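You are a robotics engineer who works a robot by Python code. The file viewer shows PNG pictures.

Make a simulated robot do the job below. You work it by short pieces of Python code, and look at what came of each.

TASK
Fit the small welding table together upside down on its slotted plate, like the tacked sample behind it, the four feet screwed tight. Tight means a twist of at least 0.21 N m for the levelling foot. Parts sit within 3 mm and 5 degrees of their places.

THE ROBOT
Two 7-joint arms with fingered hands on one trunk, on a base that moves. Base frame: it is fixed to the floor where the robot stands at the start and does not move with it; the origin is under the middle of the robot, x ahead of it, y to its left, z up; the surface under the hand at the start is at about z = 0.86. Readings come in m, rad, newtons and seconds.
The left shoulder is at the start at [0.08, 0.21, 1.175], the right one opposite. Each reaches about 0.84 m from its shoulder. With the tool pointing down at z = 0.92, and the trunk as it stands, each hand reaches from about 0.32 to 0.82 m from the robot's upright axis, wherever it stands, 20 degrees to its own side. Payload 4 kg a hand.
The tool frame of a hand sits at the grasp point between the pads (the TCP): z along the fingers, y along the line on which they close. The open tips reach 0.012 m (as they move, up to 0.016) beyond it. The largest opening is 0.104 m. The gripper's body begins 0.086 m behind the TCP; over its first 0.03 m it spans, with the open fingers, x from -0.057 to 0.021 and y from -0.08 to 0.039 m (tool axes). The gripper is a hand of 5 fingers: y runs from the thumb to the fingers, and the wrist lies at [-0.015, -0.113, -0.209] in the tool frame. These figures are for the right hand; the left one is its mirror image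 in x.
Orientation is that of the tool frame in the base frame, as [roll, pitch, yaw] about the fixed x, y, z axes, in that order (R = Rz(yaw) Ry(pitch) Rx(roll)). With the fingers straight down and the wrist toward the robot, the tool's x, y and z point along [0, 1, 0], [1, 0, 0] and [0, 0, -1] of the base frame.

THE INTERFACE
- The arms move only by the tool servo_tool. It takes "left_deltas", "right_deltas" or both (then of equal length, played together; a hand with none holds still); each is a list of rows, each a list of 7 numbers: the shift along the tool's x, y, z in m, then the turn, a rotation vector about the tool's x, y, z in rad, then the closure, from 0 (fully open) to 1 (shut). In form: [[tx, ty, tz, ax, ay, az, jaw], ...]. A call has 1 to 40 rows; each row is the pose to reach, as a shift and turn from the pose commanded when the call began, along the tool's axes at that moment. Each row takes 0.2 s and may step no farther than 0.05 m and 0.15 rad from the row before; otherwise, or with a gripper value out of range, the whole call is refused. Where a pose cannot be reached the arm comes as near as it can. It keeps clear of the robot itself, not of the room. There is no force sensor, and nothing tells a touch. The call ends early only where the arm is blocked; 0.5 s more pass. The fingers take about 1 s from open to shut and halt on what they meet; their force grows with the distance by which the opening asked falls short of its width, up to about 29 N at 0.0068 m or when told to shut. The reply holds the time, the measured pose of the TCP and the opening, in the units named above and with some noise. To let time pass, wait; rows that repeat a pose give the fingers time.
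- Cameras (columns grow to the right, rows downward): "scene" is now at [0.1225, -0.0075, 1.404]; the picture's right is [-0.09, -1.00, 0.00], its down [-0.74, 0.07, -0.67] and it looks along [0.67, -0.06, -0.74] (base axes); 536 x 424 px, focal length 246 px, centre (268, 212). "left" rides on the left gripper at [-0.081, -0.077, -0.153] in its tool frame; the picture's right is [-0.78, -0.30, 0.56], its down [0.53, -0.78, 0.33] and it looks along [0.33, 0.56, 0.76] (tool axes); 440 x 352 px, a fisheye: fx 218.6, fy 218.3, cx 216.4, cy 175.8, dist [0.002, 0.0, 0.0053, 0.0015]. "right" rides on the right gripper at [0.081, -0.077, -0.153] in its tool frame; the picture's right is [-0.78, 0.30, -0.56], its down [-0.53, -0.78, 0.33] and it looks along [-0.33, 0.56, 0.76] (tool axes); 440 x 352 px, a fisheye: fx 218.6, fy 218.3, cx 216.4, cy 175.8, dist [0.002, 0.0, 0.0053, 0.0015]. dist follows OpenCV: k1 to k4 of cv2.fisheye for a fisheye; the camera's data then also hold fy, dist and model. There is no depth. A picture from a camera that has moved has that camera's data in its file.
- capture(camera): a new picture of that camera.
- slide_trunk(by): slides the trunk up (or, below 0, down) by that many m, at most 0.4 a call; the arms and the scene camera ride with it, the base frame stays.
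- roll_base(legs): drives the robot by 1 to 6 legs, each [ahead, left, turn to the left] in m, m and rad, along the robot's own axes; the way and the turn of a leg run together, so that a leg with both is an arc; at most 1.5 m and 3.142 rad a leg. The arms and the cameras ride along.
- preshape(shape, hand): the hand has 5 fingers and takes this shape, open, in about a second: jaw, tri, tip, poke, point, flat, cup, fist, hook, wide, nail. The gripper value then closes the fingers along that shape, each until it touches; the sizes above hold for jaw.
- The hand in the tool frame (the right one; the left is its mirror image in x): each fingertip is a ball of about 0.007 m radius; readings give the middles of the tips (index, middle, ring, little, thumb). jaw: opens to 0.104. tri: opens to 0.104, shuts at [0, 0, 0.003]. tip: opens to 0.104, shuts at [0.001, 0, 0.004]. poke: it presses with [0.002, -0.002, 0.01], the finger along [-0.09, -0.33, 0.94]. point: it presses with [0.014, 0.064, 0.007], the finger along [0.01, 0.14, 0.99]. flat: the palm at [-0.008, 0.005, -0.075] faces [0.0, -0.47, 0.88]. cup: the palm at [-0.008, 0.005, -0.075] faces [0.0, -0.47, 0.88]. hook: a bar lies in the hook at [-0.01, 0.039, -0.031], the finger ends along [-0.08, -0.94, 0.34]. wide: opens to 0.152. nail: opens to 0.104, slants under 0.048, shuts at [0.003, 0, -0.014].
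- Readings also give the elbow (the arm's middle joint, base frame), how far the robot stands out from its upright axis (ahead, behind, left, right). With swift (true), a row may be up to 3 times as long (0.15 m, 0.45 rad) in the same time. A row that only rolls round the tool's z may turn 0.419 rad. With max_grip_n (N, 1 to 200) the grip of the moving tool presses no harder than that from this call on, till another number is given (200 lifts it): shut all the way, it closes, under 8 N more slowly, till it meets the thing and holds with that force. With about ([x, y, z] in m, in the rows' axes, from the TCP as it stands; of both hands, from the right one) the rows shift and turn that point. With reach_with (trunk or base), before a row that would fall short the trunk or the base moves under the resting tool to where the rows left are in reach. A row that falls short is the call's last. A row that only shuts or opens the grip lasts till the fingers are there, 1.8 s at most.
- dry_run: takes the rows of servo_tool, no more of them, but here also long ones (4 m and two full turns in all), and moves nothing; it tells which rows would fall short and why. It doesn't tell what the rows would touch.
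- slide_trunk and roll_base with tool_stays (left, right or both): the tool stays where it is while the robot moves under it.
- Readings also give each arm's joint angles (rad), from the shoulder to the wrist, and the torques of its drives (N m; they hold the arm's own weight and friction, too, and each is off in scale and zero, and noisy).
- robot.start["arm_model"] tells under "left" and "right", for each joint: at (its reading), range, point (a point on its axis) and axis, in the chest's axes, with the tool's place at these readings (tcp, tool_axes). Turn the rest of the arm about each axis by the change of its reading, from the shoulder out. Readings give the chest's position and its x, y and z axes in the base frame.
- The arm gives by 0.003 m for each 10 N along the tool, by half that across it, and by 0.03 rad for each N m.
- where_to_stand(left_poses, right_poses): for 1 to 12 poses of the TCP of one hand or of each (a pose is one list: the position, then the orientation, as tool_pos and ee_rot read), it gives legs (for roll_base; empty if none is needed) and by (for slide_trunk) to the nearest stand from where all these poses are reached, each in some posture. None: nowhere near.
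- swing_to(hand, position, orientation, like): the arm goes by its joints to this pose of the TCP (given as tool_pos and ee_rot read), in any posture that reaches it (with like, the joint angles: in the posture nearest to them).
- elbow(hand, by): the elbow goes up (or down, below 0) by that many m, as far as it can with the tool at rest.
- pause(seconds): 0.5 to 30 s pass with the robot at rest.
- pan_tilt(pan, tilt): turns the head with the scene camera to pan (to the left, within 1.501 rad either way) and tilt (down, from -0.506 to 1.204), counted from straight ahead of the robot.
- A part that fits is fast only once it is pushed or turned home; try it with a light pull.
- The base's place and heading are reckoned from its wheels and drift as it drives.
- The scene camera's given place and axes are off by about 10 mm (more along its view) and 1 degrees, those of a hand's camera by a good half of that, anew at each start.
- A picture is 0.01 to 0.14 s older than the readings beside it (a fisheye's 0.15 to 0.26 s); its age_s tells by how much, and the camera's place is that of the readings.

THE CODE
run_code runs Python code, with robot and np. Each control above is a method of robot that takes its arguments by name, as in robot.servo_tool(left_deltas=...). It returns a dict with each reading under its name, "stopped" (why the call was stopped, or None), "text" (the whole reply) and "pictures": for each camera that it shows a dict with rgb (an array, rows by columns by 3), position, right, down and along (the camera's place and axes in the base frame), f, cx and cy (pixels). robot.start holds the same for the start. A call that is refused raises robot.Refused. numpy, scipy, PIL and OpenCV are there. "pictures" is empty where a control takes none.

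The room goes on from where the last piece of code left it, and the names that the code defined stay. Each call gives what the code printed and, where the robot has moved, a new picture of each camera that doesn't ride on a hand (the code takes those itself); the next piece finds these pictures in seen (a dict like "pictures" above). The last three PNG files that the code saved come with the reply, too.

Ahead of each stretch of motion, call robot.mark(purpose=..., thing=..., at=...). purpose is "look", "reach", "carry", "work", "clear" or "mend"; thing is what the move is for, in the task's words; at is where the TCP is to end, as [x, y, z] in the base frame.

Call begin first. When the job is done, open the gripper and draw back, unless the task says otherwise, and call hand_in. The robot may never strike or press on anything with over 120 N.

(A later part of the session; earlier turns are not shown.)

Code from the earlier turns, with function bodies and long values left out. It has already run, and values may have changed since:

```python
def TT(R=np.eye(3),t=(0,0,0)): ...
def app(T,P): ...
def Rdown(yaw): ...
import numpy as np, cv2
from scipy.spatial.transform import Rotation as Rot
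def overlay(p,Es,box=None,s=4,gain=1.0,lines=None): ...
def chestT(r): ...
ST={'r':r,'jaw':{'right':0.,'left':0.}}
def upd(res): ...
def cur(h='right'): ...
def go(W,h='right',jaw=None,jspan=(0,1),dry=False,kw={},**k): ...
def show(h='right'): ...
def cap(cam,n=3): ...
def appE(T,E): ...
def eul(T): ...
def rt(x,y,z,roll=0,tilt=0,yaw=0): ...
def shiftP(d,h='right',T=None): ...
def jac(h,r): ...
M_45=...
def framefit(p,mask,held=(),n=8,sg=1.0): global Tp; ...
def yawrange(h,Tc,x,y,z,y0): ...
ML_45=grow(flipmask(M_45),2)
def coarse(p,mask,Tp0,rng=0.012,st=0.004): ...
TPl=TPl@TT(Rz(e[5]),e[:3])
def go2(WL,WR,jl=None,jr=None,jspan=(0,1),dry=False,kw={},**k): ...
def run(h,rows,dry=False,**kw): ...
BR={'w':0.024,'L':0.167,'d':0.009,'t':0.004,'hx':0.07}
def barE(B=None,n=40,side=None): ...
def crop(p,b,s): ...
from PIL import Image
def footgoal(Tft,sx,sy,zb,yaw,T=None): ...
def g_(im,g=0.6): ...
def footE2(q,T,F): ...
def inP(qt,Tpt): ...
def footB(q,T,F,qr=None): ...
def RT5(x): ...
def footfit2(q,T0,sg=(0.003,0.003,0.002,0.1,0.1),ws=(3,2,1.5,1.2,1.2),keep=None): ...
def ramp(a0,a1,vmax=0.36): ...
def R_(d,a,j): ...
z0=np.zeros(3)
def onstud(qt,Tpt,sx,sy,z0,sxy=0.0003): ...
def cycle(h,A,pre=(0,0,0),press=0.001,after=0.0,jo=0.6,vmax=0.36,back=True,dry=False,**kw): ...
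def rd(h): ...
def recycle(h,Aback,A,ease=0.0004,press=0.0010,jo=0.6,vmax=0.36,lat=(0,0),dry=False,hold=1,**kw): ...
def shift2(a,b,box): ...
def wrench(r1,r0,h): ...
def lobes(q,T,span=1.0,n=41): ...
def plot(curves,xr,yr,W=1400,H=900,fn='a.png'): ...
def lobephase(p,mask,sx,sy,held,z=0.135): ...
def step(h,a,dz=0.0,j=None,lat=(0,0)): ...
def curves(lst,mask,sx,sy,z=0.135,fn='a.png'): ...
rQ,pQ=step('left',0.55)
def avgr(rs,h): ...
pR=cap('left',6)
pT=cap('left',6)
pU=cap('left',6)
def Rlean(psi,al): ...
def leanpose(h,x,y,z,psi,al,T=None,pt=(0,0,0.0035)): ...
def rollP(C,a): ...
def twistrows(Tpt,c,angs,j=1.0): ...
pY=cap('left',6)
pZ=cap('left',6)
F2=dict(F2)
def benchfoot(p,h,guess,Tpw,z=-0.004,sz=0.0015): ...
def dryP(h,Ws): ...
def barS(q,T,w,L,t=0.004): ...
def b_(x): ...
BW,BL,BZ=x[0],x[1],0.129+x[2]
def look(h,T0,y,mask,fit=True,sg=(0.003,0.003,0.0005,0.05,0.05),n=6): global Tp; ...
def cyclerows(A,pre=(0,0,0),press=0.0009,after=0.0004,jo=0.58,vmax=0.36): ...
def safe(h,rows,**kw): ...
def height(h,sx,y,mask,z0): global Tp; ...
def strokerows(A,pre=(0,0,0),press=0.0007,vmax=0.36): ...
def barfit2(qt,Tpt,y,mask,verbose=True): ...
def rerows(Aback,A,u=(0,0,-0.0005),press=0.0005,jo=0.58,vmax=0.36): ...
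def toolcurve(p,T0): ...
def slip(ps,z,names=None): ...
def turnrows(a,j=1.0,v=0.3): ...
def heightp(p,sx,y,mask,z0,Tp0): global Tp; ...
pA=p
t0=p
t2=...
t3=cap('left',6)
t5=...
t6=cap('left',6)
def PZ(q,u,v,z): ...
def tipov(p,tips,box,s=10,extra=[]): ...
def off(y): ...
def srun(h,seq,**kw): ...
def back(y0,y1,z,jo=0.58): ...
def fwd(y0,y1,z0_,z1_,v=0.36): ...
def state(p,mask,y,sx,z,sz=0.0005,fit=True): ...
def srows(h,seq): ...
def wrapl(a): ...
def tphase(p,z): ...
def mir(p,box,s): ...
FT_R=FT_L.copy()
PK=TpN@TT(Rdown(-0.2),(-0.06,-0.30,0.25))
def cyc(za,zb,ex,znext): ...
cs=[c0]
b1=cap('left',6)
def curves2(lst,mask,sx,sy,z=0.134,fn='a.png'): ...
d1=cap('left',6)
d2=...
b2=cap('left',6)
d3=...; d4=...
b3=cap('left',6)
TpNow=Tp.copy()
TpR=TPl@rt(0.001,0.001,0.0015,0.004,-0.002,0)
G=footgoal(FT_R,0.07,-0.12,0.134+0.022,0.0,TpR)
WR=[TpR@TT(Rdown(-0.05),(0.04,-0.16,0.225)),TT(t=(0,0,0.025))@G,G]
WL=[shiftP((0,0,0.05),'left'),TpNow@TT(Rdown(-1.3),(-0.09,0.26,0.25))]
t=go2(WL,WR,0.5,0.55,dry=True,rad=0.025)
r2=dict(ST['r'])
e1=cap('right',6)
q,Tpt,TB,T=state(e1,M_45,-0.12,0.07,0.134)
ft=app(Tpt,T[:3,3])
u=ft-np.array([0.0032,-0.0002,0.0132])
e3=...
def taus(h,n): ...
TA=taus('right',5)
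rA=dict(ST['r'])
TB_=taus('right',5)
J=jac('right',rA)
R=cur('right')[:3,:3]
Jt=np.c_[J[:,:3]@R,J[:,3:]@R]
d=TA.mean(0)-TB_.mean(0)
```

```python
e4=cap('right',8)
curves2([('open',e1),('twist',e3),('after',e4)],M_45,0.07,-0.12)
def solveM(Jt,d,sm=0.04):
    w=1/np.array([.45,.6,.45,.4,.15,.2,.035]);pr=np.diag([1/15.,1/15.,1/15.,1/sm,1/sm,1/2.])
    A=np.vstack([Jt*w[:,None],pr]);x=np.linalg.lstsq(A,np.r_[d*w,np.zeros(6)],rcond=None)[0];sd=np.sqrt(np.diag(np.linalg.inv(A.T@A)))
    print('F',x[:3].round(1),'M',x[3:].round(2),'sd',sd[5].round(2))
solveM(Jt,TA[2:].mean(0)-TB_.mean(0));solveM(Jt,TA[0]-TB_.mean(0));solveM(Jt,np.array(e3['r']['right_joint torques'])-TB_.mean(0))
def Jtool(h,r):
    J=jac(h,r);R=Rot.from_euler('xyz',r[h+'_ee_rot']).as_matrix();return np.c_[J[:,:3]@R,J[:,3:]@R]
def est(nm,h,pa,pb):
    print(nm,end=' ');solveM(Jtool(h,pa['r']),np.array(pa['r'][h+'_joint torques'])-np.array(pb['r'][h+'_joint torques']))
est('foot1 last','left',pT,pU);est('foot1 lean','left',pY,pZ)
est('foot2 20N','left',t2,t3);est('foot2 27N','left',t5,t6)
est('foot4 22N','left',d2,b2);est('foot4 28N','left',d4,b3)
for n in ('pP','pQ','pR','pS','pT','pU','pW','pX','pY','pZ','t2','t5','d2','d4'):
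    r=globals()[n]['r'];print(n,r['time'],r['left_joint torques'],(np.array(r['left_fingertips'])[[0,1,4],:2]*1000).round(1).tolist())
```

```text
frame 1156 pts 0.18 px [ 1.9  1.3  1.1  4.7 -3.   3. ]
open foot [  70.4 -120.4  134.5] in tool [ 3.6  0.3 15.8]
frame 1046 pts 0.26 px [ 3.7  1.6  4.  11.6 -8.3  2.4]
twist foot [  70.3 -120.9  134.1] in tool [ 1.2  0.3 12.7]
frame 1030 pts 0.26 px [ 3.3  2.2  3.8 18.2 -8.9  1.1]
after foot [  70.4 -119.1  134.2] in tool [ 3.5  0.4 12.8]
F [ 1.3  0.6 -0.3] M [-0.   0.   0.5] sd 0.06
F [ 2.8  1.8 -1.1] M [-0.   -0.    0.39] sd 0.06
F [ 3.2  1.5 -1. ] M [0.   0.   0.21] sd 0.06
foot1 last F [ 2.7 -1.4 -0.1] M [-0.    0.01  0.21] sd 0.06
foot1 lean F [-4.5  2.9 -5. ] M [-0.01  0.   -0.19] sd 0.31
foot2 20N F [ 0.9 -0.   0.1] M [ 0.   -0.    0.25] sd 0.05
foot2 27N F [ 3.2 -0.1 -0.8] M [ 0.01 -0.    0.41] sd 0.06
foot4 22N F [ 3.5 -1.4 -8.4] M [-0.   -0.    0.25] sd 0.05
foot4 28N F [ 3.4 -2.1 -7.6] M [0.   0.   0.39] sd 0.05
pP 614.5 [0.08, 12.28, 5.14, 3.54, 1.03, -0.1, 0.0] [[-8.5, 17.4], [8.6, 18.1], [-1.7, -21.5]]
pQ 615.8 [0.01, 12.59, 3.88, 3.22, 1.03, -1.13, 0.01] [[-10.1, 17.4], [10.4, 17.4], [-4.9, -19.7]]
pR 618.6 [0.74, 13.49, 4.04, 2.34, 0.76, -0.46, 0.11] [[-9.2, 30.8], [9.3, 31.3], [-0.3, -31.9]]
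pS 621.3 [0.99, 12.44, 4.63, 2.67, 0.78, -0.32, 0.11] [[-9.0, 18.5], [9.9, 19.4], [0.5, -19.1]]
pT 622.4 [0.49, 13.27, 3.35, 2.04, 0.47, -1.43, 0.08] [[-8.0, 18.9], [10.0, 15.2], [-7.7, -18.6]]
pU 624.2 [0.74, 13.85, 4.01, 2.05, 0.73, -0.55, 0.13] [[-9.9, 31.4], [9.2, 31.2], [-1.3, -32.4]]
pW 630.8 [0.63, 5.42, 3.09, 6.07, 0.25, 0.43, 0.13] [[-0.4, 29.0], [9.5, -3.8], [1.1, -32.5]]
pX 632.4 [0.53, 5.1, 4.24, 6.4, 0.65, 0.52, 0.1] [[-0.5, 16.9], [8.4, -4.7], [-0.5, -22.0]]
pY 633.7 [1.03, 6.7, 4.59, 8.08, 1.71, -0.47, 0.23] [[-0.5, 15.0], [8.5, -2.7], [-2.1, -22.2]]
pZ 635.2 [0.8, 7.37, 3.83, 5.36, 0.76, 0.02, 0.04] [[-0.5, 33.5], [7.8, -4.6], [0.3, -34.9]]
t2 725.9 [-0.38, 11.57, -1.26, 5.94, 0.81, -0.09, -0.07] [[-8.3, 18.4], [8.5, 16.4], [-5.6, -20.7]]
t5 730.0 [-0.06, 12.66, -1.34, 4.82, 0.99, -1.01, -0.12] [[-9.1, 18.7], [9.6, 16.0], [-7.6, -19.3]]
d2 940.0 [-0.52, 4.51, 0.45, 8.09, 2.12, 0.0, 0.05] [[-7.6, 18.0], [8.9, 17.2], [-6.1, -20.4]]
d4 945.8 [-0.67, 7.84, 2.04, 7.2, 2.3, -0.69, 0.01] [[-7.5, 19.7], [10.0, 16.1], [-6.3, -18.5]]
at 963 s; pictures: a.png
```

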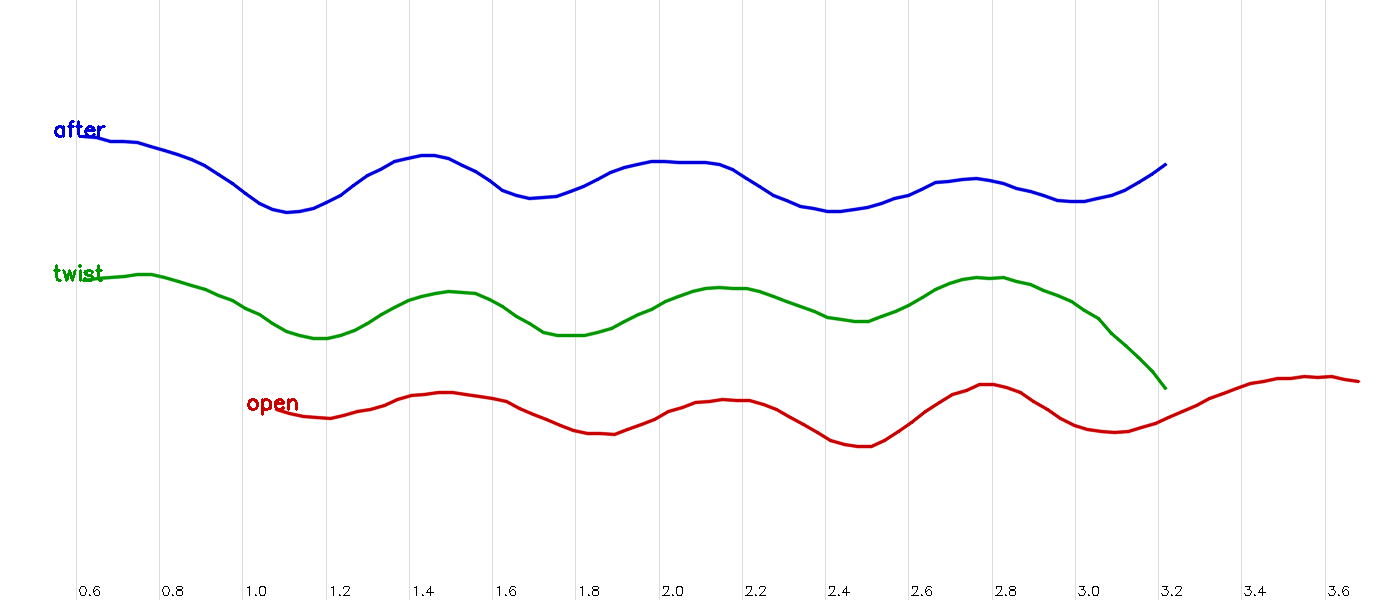

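```python
est('foot1 pQ','left',pQ,pR)
Tc=chestT(ST['r']);print(yawrange('right',Tc,0.07,0.12,0.15,0.5))
TpR=TPl@rt(0.001,0.001,0.0015,0.002,-0.002,0)
G=footgoal(FT_R,0.07,0.12,0.134+0.022,0.7,TpR)
WR=[shiftP((0,0,0.045)),TT(t=(0,0,0.025))@G,G]
WL=[TpNow@TT(Rdown(-1.0),(-0.12,0.35,0.26))]
t=go2(WL,WR,0.5,0.55,dry=True,rad=0.02);print(t[:200])
print(dryP('right',WR+[footgoal(FT_R,0.07,0.12,0.134,y,TpR) for y in (0.7,0.45,0.2)]))
```

```text
foot1 pQ F [ 1.  -2.3 -0.9] M [-0.    0.    0.23] sd 0.06
[-0.9, 1.3]
every row is in reach
left fingertips at the last pose, as now bent (base frame): [[0.898, -0.511, 1.116], [0.881, -0.518, 1.116], [0.882, -0.561, 1.175], [0.872, -0.567, 1.182], [0.916, -0.576, 1.117
every row is in reach
at 963 s; pictures: scene
```

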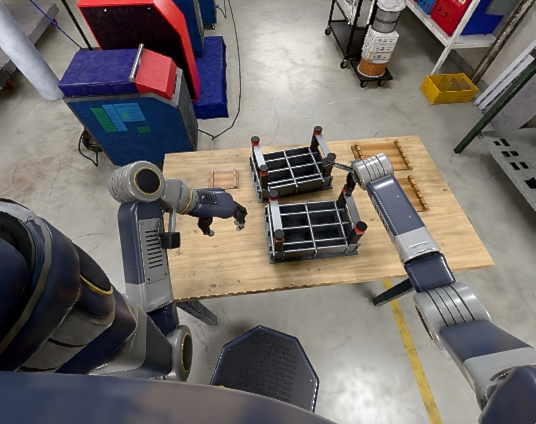

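```python
robot.mark(purpose='reach',thing='levelling foot',at=[float(x) for x in footgoal(FT_R,0.07,0.12,0.134,0.7,TpR)[:3,3]])
res=go2(WL,WR,0.5,0.55,rad=0.02);print(res['stopped']);show('left');show('right')
p=cap('right',6);Tp=coarse(p,M_45,TpR,0.008,0.004)
q,Tpt,TB,T=state(p,M_45,0.12,0.07,0.134);e0=p;print(app(Tpt,T[:3,3])*1000)
Image.fromarray(g_(overlay(q,[appE(TB,barE(dict(BR,w=BW,L=BL))),footE2(q,T,F2)],(153,175,253,270),8,1.0),0.6)).save('b.png')
Image.fromarray(p['rgb'].astype(np.uint8)).resize((880,704)).save('a.png')
```

```text
None
left P: [-122.3  345.5  250.7] rpy [ -0.4    0.32 -56.91] open 51.0 q [ 1.2  -0.15 -0.28  2.29  0.68 -2.02 -1.18] tau [ 0.3  1.6 -0.1  4.5  0.7  0.1  0.2] elbow [-0.37  0.32  0.28] t 966.5
right P: [ 73.  117.  170.4] rpy [ 0.52 -0.15 39.87] open 46.9 q [-0.12  0.88 -0.92  0.91  0.88 -0.93 -0.36] tau [ 0.4 13.8  1.1  6.4  0.3  0.8  0. ] elbow [-0.27 -0.1   0.37] t 966.5
coarse 1142 270 0.27
frame 823 pts 0.18 px [-5.7 -0.3  0.7 -3.5 -1.   2.2]
bar [ 0.  -0.8 -0.1 11.8] [1.5 0.1 0.4 1.4] holes [[70.0, 120.0, 134.0], [-70.0, 118.4, 134.0]]
foot [ 69.9 119.3 135. ] in tool [ 7.7 -5.6 34.4] tool [ 79.4 116.6 169.3]
[ 7.7473 -5.6305 34.4055]
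at 967 s; pictures: scene, b.png, a.png
```

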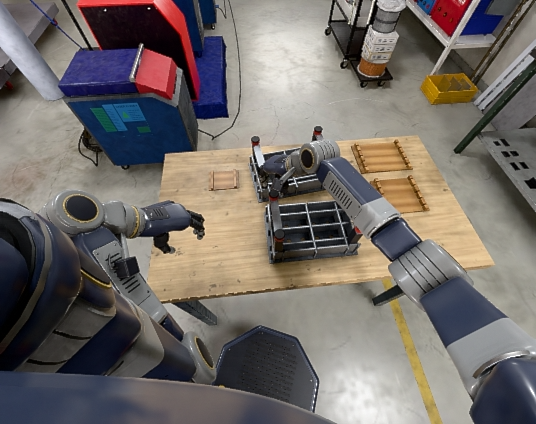

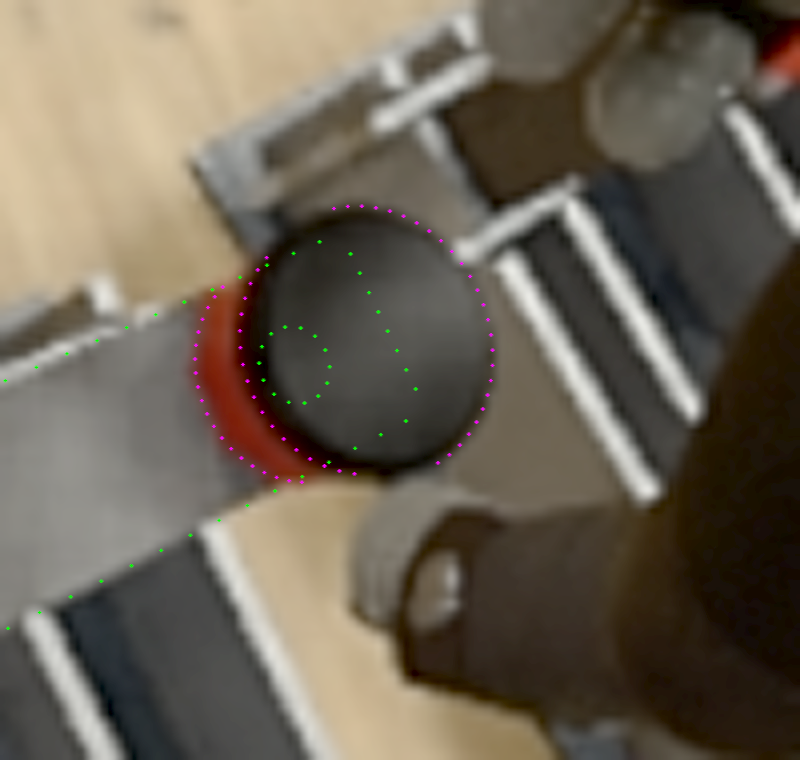

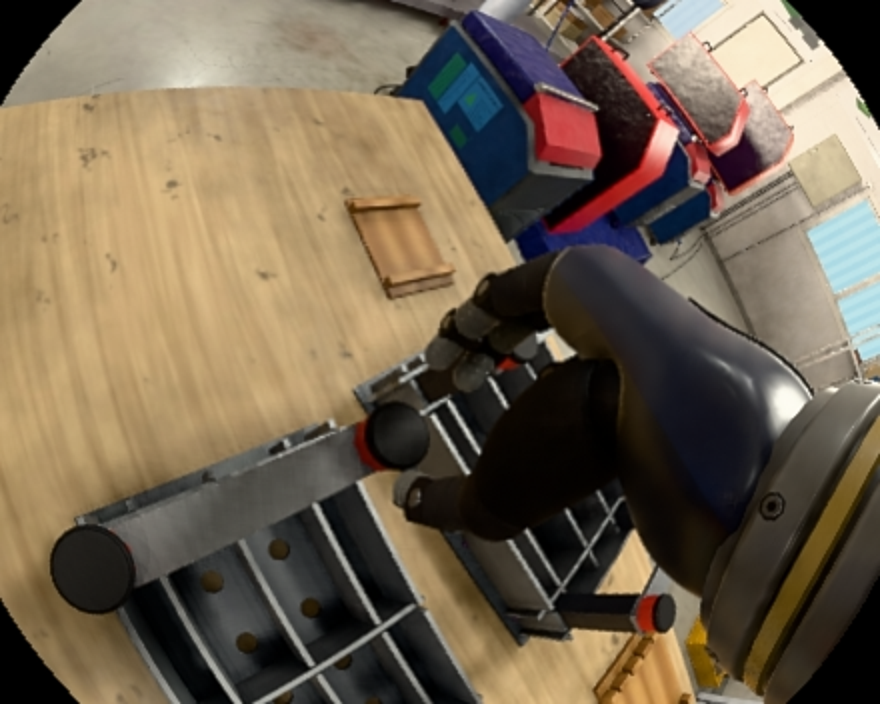

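```python
u=np.array([0.0045,-0.0052,0.02])
run('right',[R_(u*np.array([a,a,b]),0,j) for a,b,j in ((0.45,0.05,0.55),(0.95,0.2,0.55),(1,0.55,0.56),(1,0.87,0.58),(1,0.99,0.6),(1,1,0.6))]);rd('right');r2=dict(ST['r'])
e1=cap('right',6);q,Tpt,TB,T=state(e1,M_45,0.12,0.07,0.134);ft=app(Tpt,T[:3,3])
u=ft-np.array([0.0032,-0.0002,0.0132]);print(u*1000)
if np.abs(u).max()<0.0028:
    robot.mark(purpose='work',thing='levelling foot',at=[float(x) for x in cur('right')[:3,3]])
    run('right',[R_(u,0,0.63),R_(u,0,1.0),R_(u,0,1.0)],max_grip_n=28)
    r0=dict(ST['r']);rd('right');e2=cap('right',6)
    tips=np.array(r0['right_fingertips'])[[0,1,4]]*1000
    ok=abs(tips[2,0])<3 and tips[2,1]<-15 and tips[0,1]>13 and tips[1,1]>13;print(ok)
    if ok:
        safe('right',[R_(z0,a,1.0) for a in (0.16,0.33,0.43,0.43)]);rd('right')
        TA=taus('right',3);rA=dict(ST['r']);e3=cap('right',6)
        curves2([('open',e1),('grip',e2),('twist',e3)],M_45,0.07,0.12)
        Image.fromarray(np.hstack([g_(crop(p,(160,170,260,265),5),0.7) for p in (e1,e2,e3)])).save('b.png')
```

```text
tips [[9.7, 26.6, 4.2], [-8.8, 27.6, 4.0], [0.3, -28.7, 3.3]] tau [0.85, 13.14, 1.14, 6.14, 0.19, 0.82, 0.02] w 0.0424
frame 775 pts 0.19 px [-6.4  1.   2.7 -2.7  0.9  1.5]
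bar [-0.  -0.7  0.  10.9] [1.5 0.1 0.3 1.3] holes [[70.0, 120.0, 134.1], [-70.0, 118.5, 134.1]]
foot [ 69.6 119.1 134.4] in tool [ 2.6 -1.  14.8] tool [ 72.  117.6 149.2]
[-0.6018 -0.7615  1.6259]
tips [[9.7, 18.5, 5.2], [-9.1, 18.8, 3.9], [0.4, -18.5, 2.9]] tau [0.55, 13.91, 1.12, 6.01, 0.42, 0.81, 0.1] w 0.0214
True
tips [[11.2, 17.5, 3.4], [-9.5, 18.5, 3.4], [-6.7, -18.7, 2.3]] tau [1.15, 14.36, 1.91, 5.79, -0.93, 1.23, 0.25] w 0.0191
[ 1.66 14.74  1.65  6.01 -0.82  1.26  0.2 ] [10.  -9.5 -5.5]
[ 1.83 14.47  0.97  5.85 -0.68  1.29  0.27] [  9.8 -10.6  -4.3]
[ 1.33 14.07  1.18  5.53 -0.52  1.02  0.25] [  9.8 -10.6  -3. ]
frame 775 pts 0.20 px [-6.4  1.   2.7 -2.2  2.1  1.5]
open foot [ 69.6 119.1 134.2] in tool [ 2.4 -0.8 15. ]
frame 769 pts 0.18 px [-5.4  0.7  1.6 -0.8  2.3  2. ]
grip foot [ 69.8 119.4 134.2] in tool [ 3.6  0.7 13.2]
frame 1136 pts 0.19 px [-5.1  1.2  1.2  1.6  2.9  3. ]
twist foot [ 70.1 118.1 134.2] in tool [ 2.2  0.5 13.8]
at 972 s; pictures: scene, a.png, b.png
```

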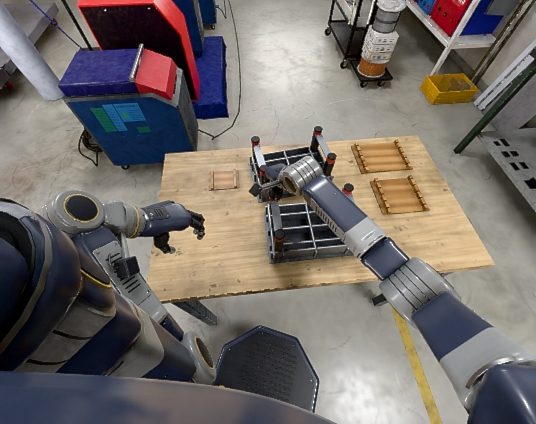

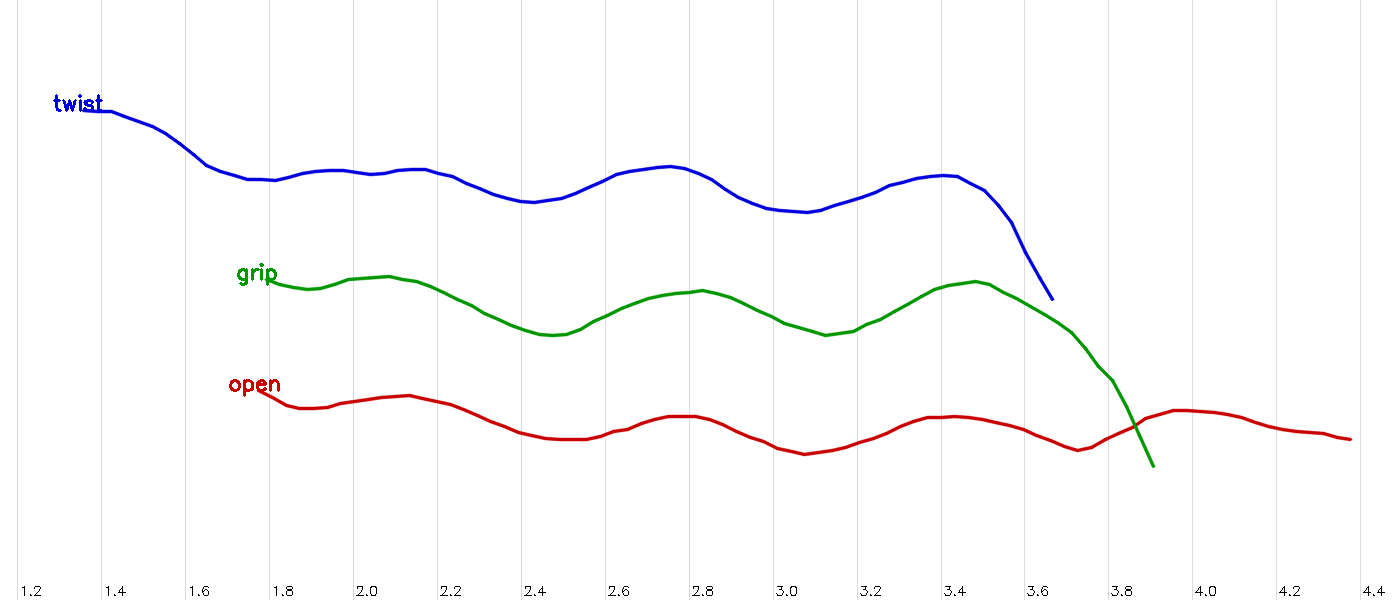

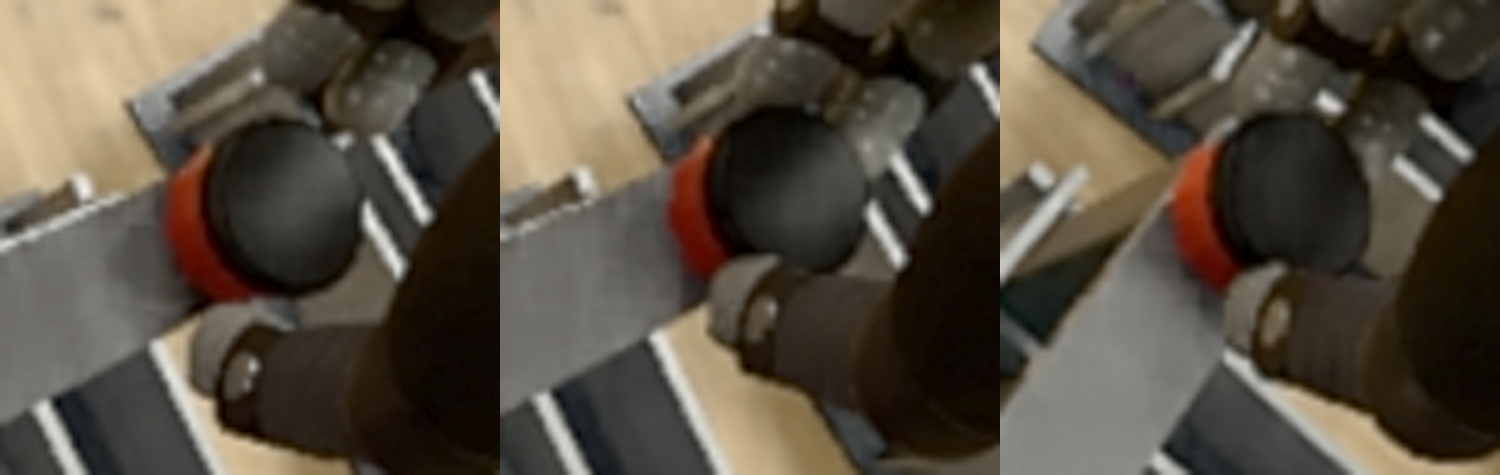

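```python
PK2=TpR@TT(Rdown(0.1),(-0.1,-0.27,0.26))
robot.mark(purpose='clear',thing='levelling foot',at=[float(x) for x in PK2[:3,3]])
run('right',[R_(z0,0,0.55),R_(z0,0,0.55)]);t_0=np.array(ST['r']['right_joint torques']);print(t_0)
TB_=np.vstack([taus('right',1),t_0]);solveM(Jtool('right',rA),TA[1:].mean(0)-TB_.mean(0))
e4=cap('right',8);curves2([('open',e1),('twist',e3),('after',e4)],M_45,0.07,0.12)
W=[shiftP((0,0,0.07)),TpR@TT(Rdown(0.2),(0.0,-0.05,0.255)),PK2];t=go(W,'right',dry=True,rad=0.03);print(t[:30])
if t.startswith('every'):
    res=go(W,'right',jaw=0.4,jspan=(0.3,1),rad=0.03);print(res['stopped']);show('right')
```

```text
[ 0.43 11.98  0.61  6.24 -0.29  0.9   0.08]
[ 0.73 12.64  0.34  6.48 -0.25  0.92  0.03] [ 9.  -9.4  0. ]
F [ 1.1 -2.6  0.1] M [-0.   -0.    0.29] sd 0.05
frame 775 pts 0.19 px [-6.4  1.   2.7 -0.6  3.2  1.7]
open foot [ 69.5 119.3 134.1] in tool [ 2.4 -0.9 15. ]
frame 1136 pts 0.19 px [-5.1  1.2  1.2  1.6  3.3  2.9]
twist foot [ 70.  118.1 134.2] in tool [ 2.2  0.5 13.8]
frame 1145 pts 0.21 px [-4.8  1.1  2.4  2.9  3.9  1.5]
after foot [ 69.9 119.4 134.3] in tool [ 3.7  0.4 13.4]
every row is in reach
right fi
None
right P: [ -99.4 -268.7  259.4] rpy [ 0.23 -0.21  5.95] open 62.3 q [ 0.91  0.63 -0.74  1.56  0.79 -1.45 -0.5 ] tau [ 0.  10.5  0.5  5.7  0.4  0.8  0.1] elbow [-0.46 -0.19  0.33] t 978.4
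at 978 s; pictures: scene, a.png
```

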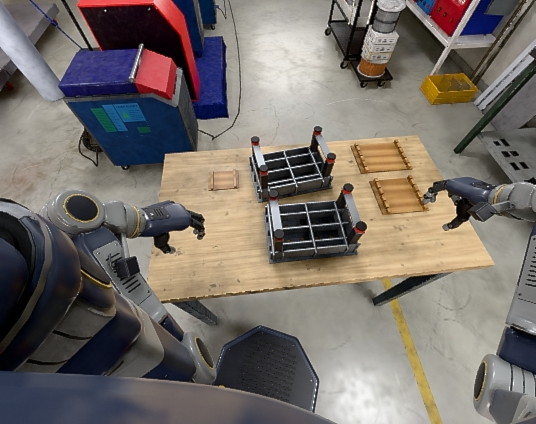

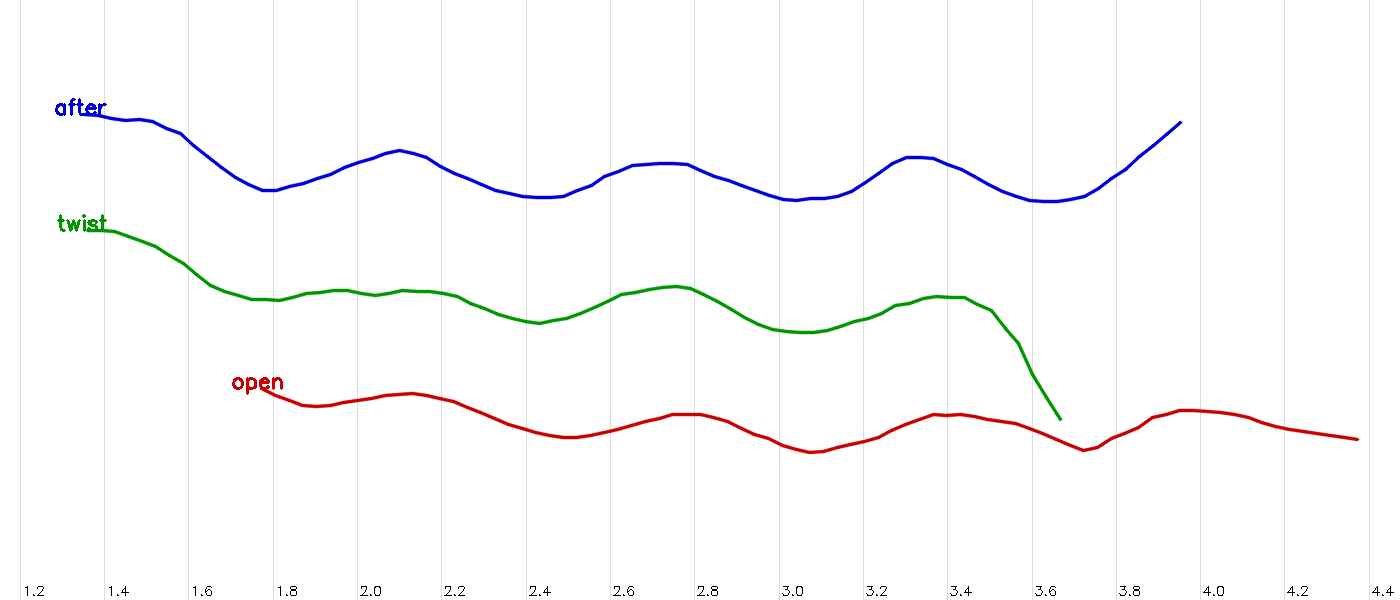

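```python
est('foot4 10N stall','left',cs[-1],b1);est('foot4 10N stall vs free turn','left',cs[-1],cs[0])
est('foot2 9N stall','left',pA,t0)
print(cs[-1]['r']['time'],b1['r']['time'],d1['r']['time'],d2['r']['time'],b2['r']['time'],d3['r']['time'],d4['r']['time'],b3['r']['time'])
ps=cap('scene',8);pr=cap('right',8);pl=cap('left',8)
Image.fromarray(g_(crop(ps,(190,110,440,290),5),0.8)).save('a.png')
Image.fromarray(pr['rgb'].astype(np.uint8)).resize((1100,880),Image.LANCZOS).save('b.png')
Image.fromarray(pl['rgb'].astype(np.uint8)).resize((1100,880),Image.LANCZOS).save('c.png')
```

```text
foot4 10N stall F [1.1 0.8 1.8] M [0.   0.01 0.22] sd 0.05
foot4 10N stall vs free turn F [ 2.4  0.7 -2.7] M [0.01 0.03 0.36] sd 0.05
foot2 9N stall F [ 2.2 -1.7 -9. ] M [0.01 0.01 0.46] sd 0.06
933.9 936.1 938.7 940.0 942.6 944.8 945.8 948.6
at 978 s; pictures: a.png, b.png, c.png
```

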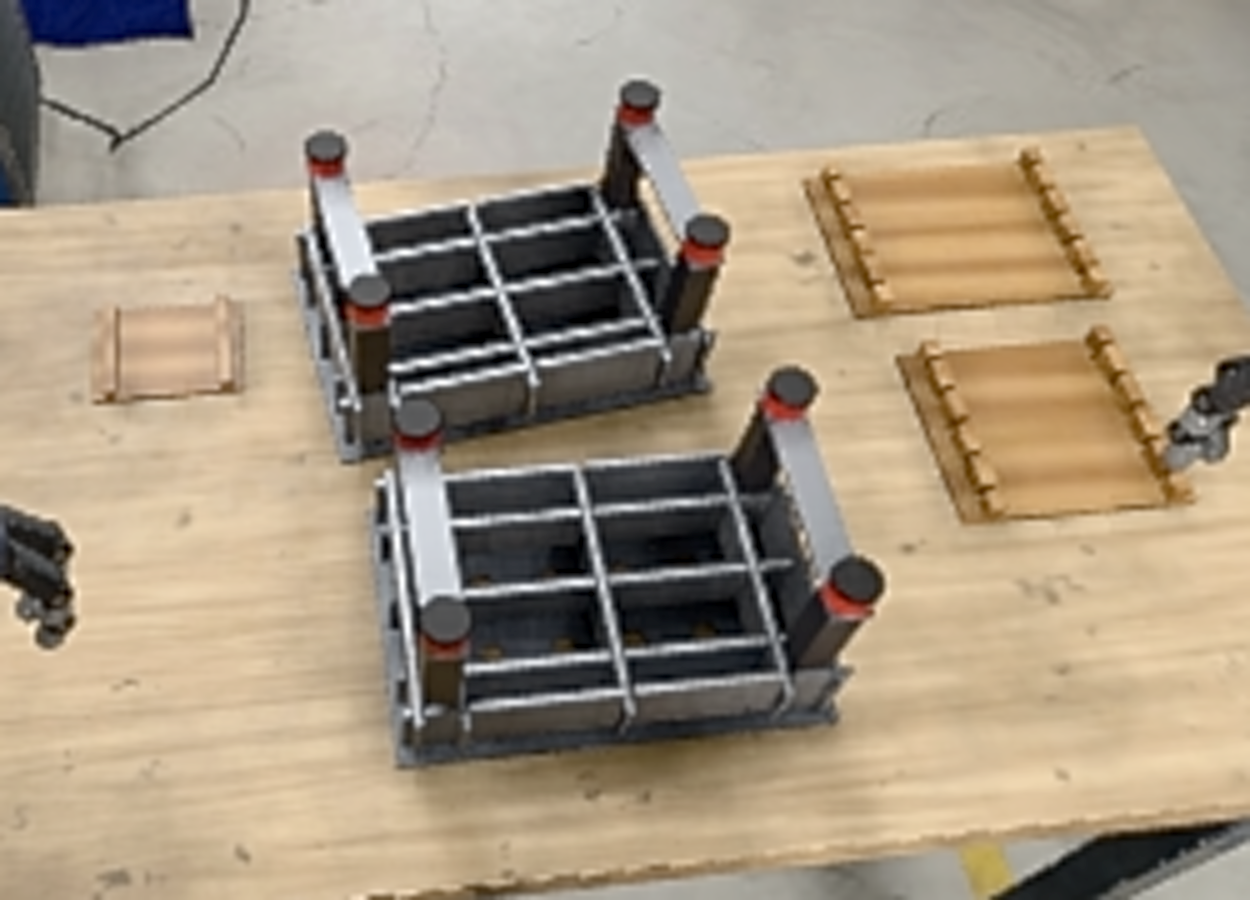

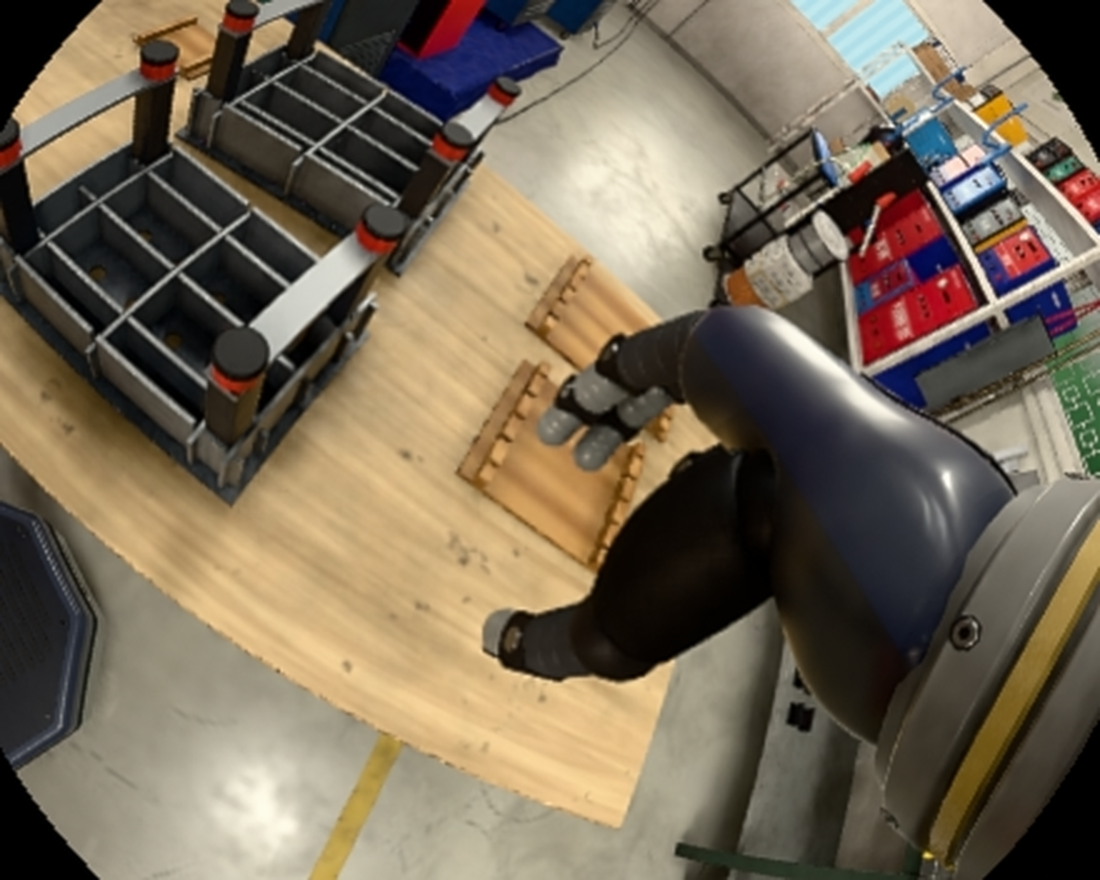

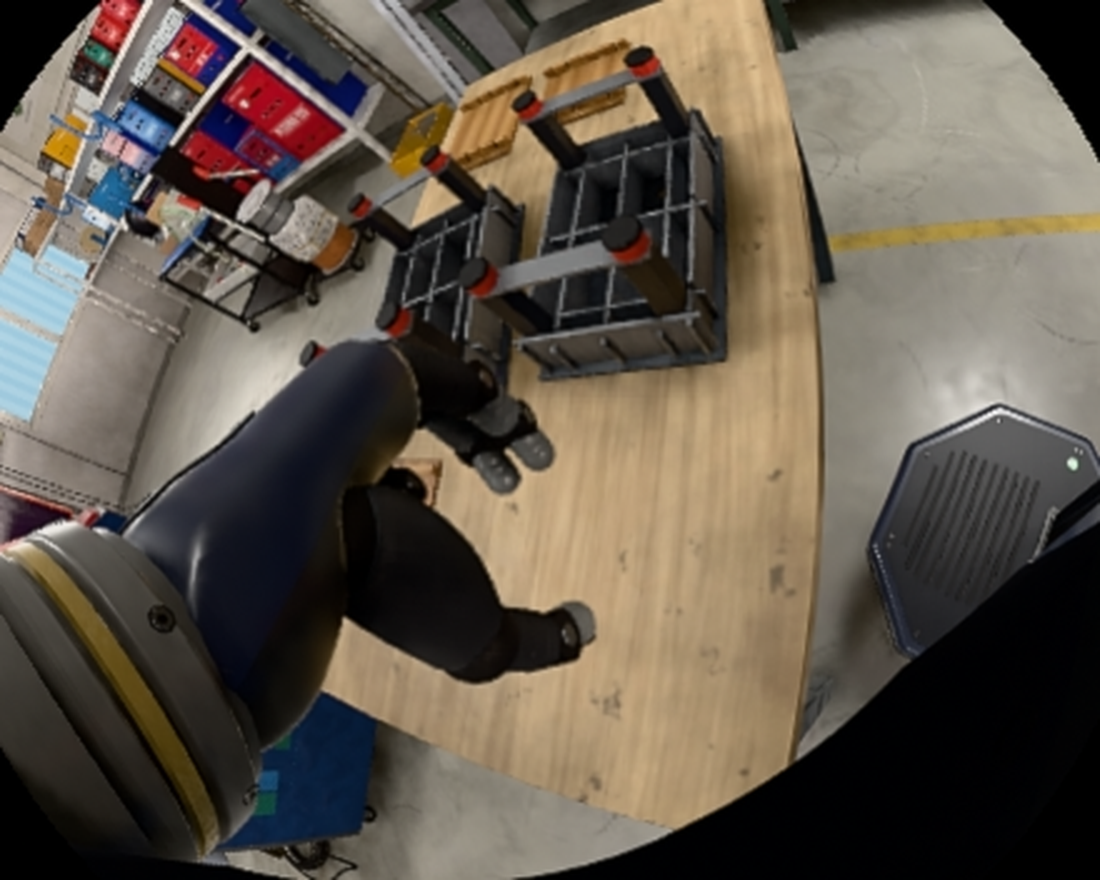

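```python
ims=[]
for p,mask,T0,box in ((pr,M_45,TPl@rt(0.003,0,0),(0,0,180,210)),(pl,ML_45,TPl@rt(-0.003,-0.003,-0.007),(170,5,305,162))):
    Tp=coarse(p,mask,T0,0.012,0.004);qt,Tpt,Ev=framefit(p,mask);qt['mask']=None;q=inP(qt,Tpt)
    Es=[]
    for sx in(-1,1):
        for sy in(-1,1):
            try:
                T,s=footfit2(q,rt(sx*0.07,sy*0.12,0.134),sg=(0.003,0.003,0.002,0.02,0.02),ws=(3,2,1.5,1.2));print(p['cam'],sx,sy,eul(T)[:3],(s[:3]*1000).round(1))
            except Exception as e: print(sx,sy,'not seen')
            Es.append(footE2(qt,Tpt@rt(sx*0.07,sy*0.12,0.134),F2)[::2])
    s=1000//(box[3]-box[1])
    ims.append(g_(overlay(qt,[Ev[::2],np.vstack([e[:,:6] for e in Es])],box,s,1.0),0.75))
Image.fromarray(ims[0]).save('a.png');Image.fromarray(ims[1]).save('b.png')
```

```text
coarse 2030 465 0.33
frame 1567 pts 0.28 px [ 4.2 -0.3  2.   0.1  1.4  1.3]
right -1 -1 [ -69.6 -120.9  133.8] [0.6 0.3 1.2]
right -1 1 [-70. 120. 134.] [3. 3. 2.]
right 1 -1 [  70.9 -120.2  132.9] [1.3 0.4 1.3]
right 1 1 [ 70.9 120.3 133.6] [1.2 1.4 1.2]
coarse 1596 455 0.51
frame 1739 pts 0.50 px [-6.3 -5.3 -3.7 -6.4 -0.4  3.9]
left -1 -1 [ -67.9 -121.6  133.7] [0.7 2.1 1.1]
left -1 1 [-68.7 119.4 134.2] [0.8 1.3 1.4]
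left 1 -1 [  70.5 -122.5  133.9] [1.3 2.  1.1]
left 1 1 [ 72.  119.  133.6] [1.4 1.3 1.3]
at 978 s; pictures: a.png, b.png
```

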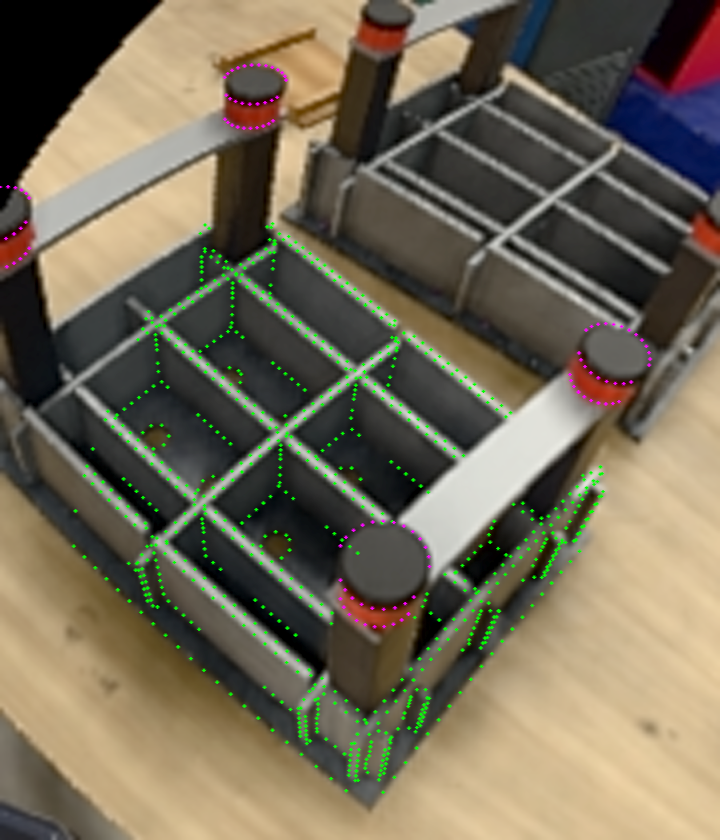

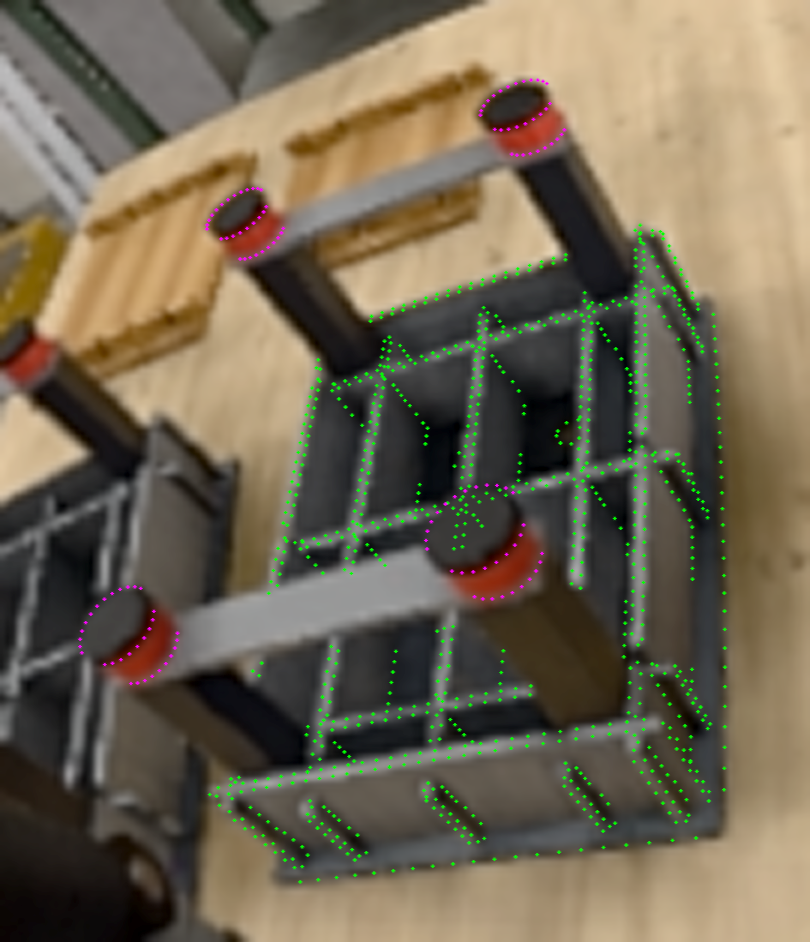

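Request:
hand_in()

```text
Handed in.
```

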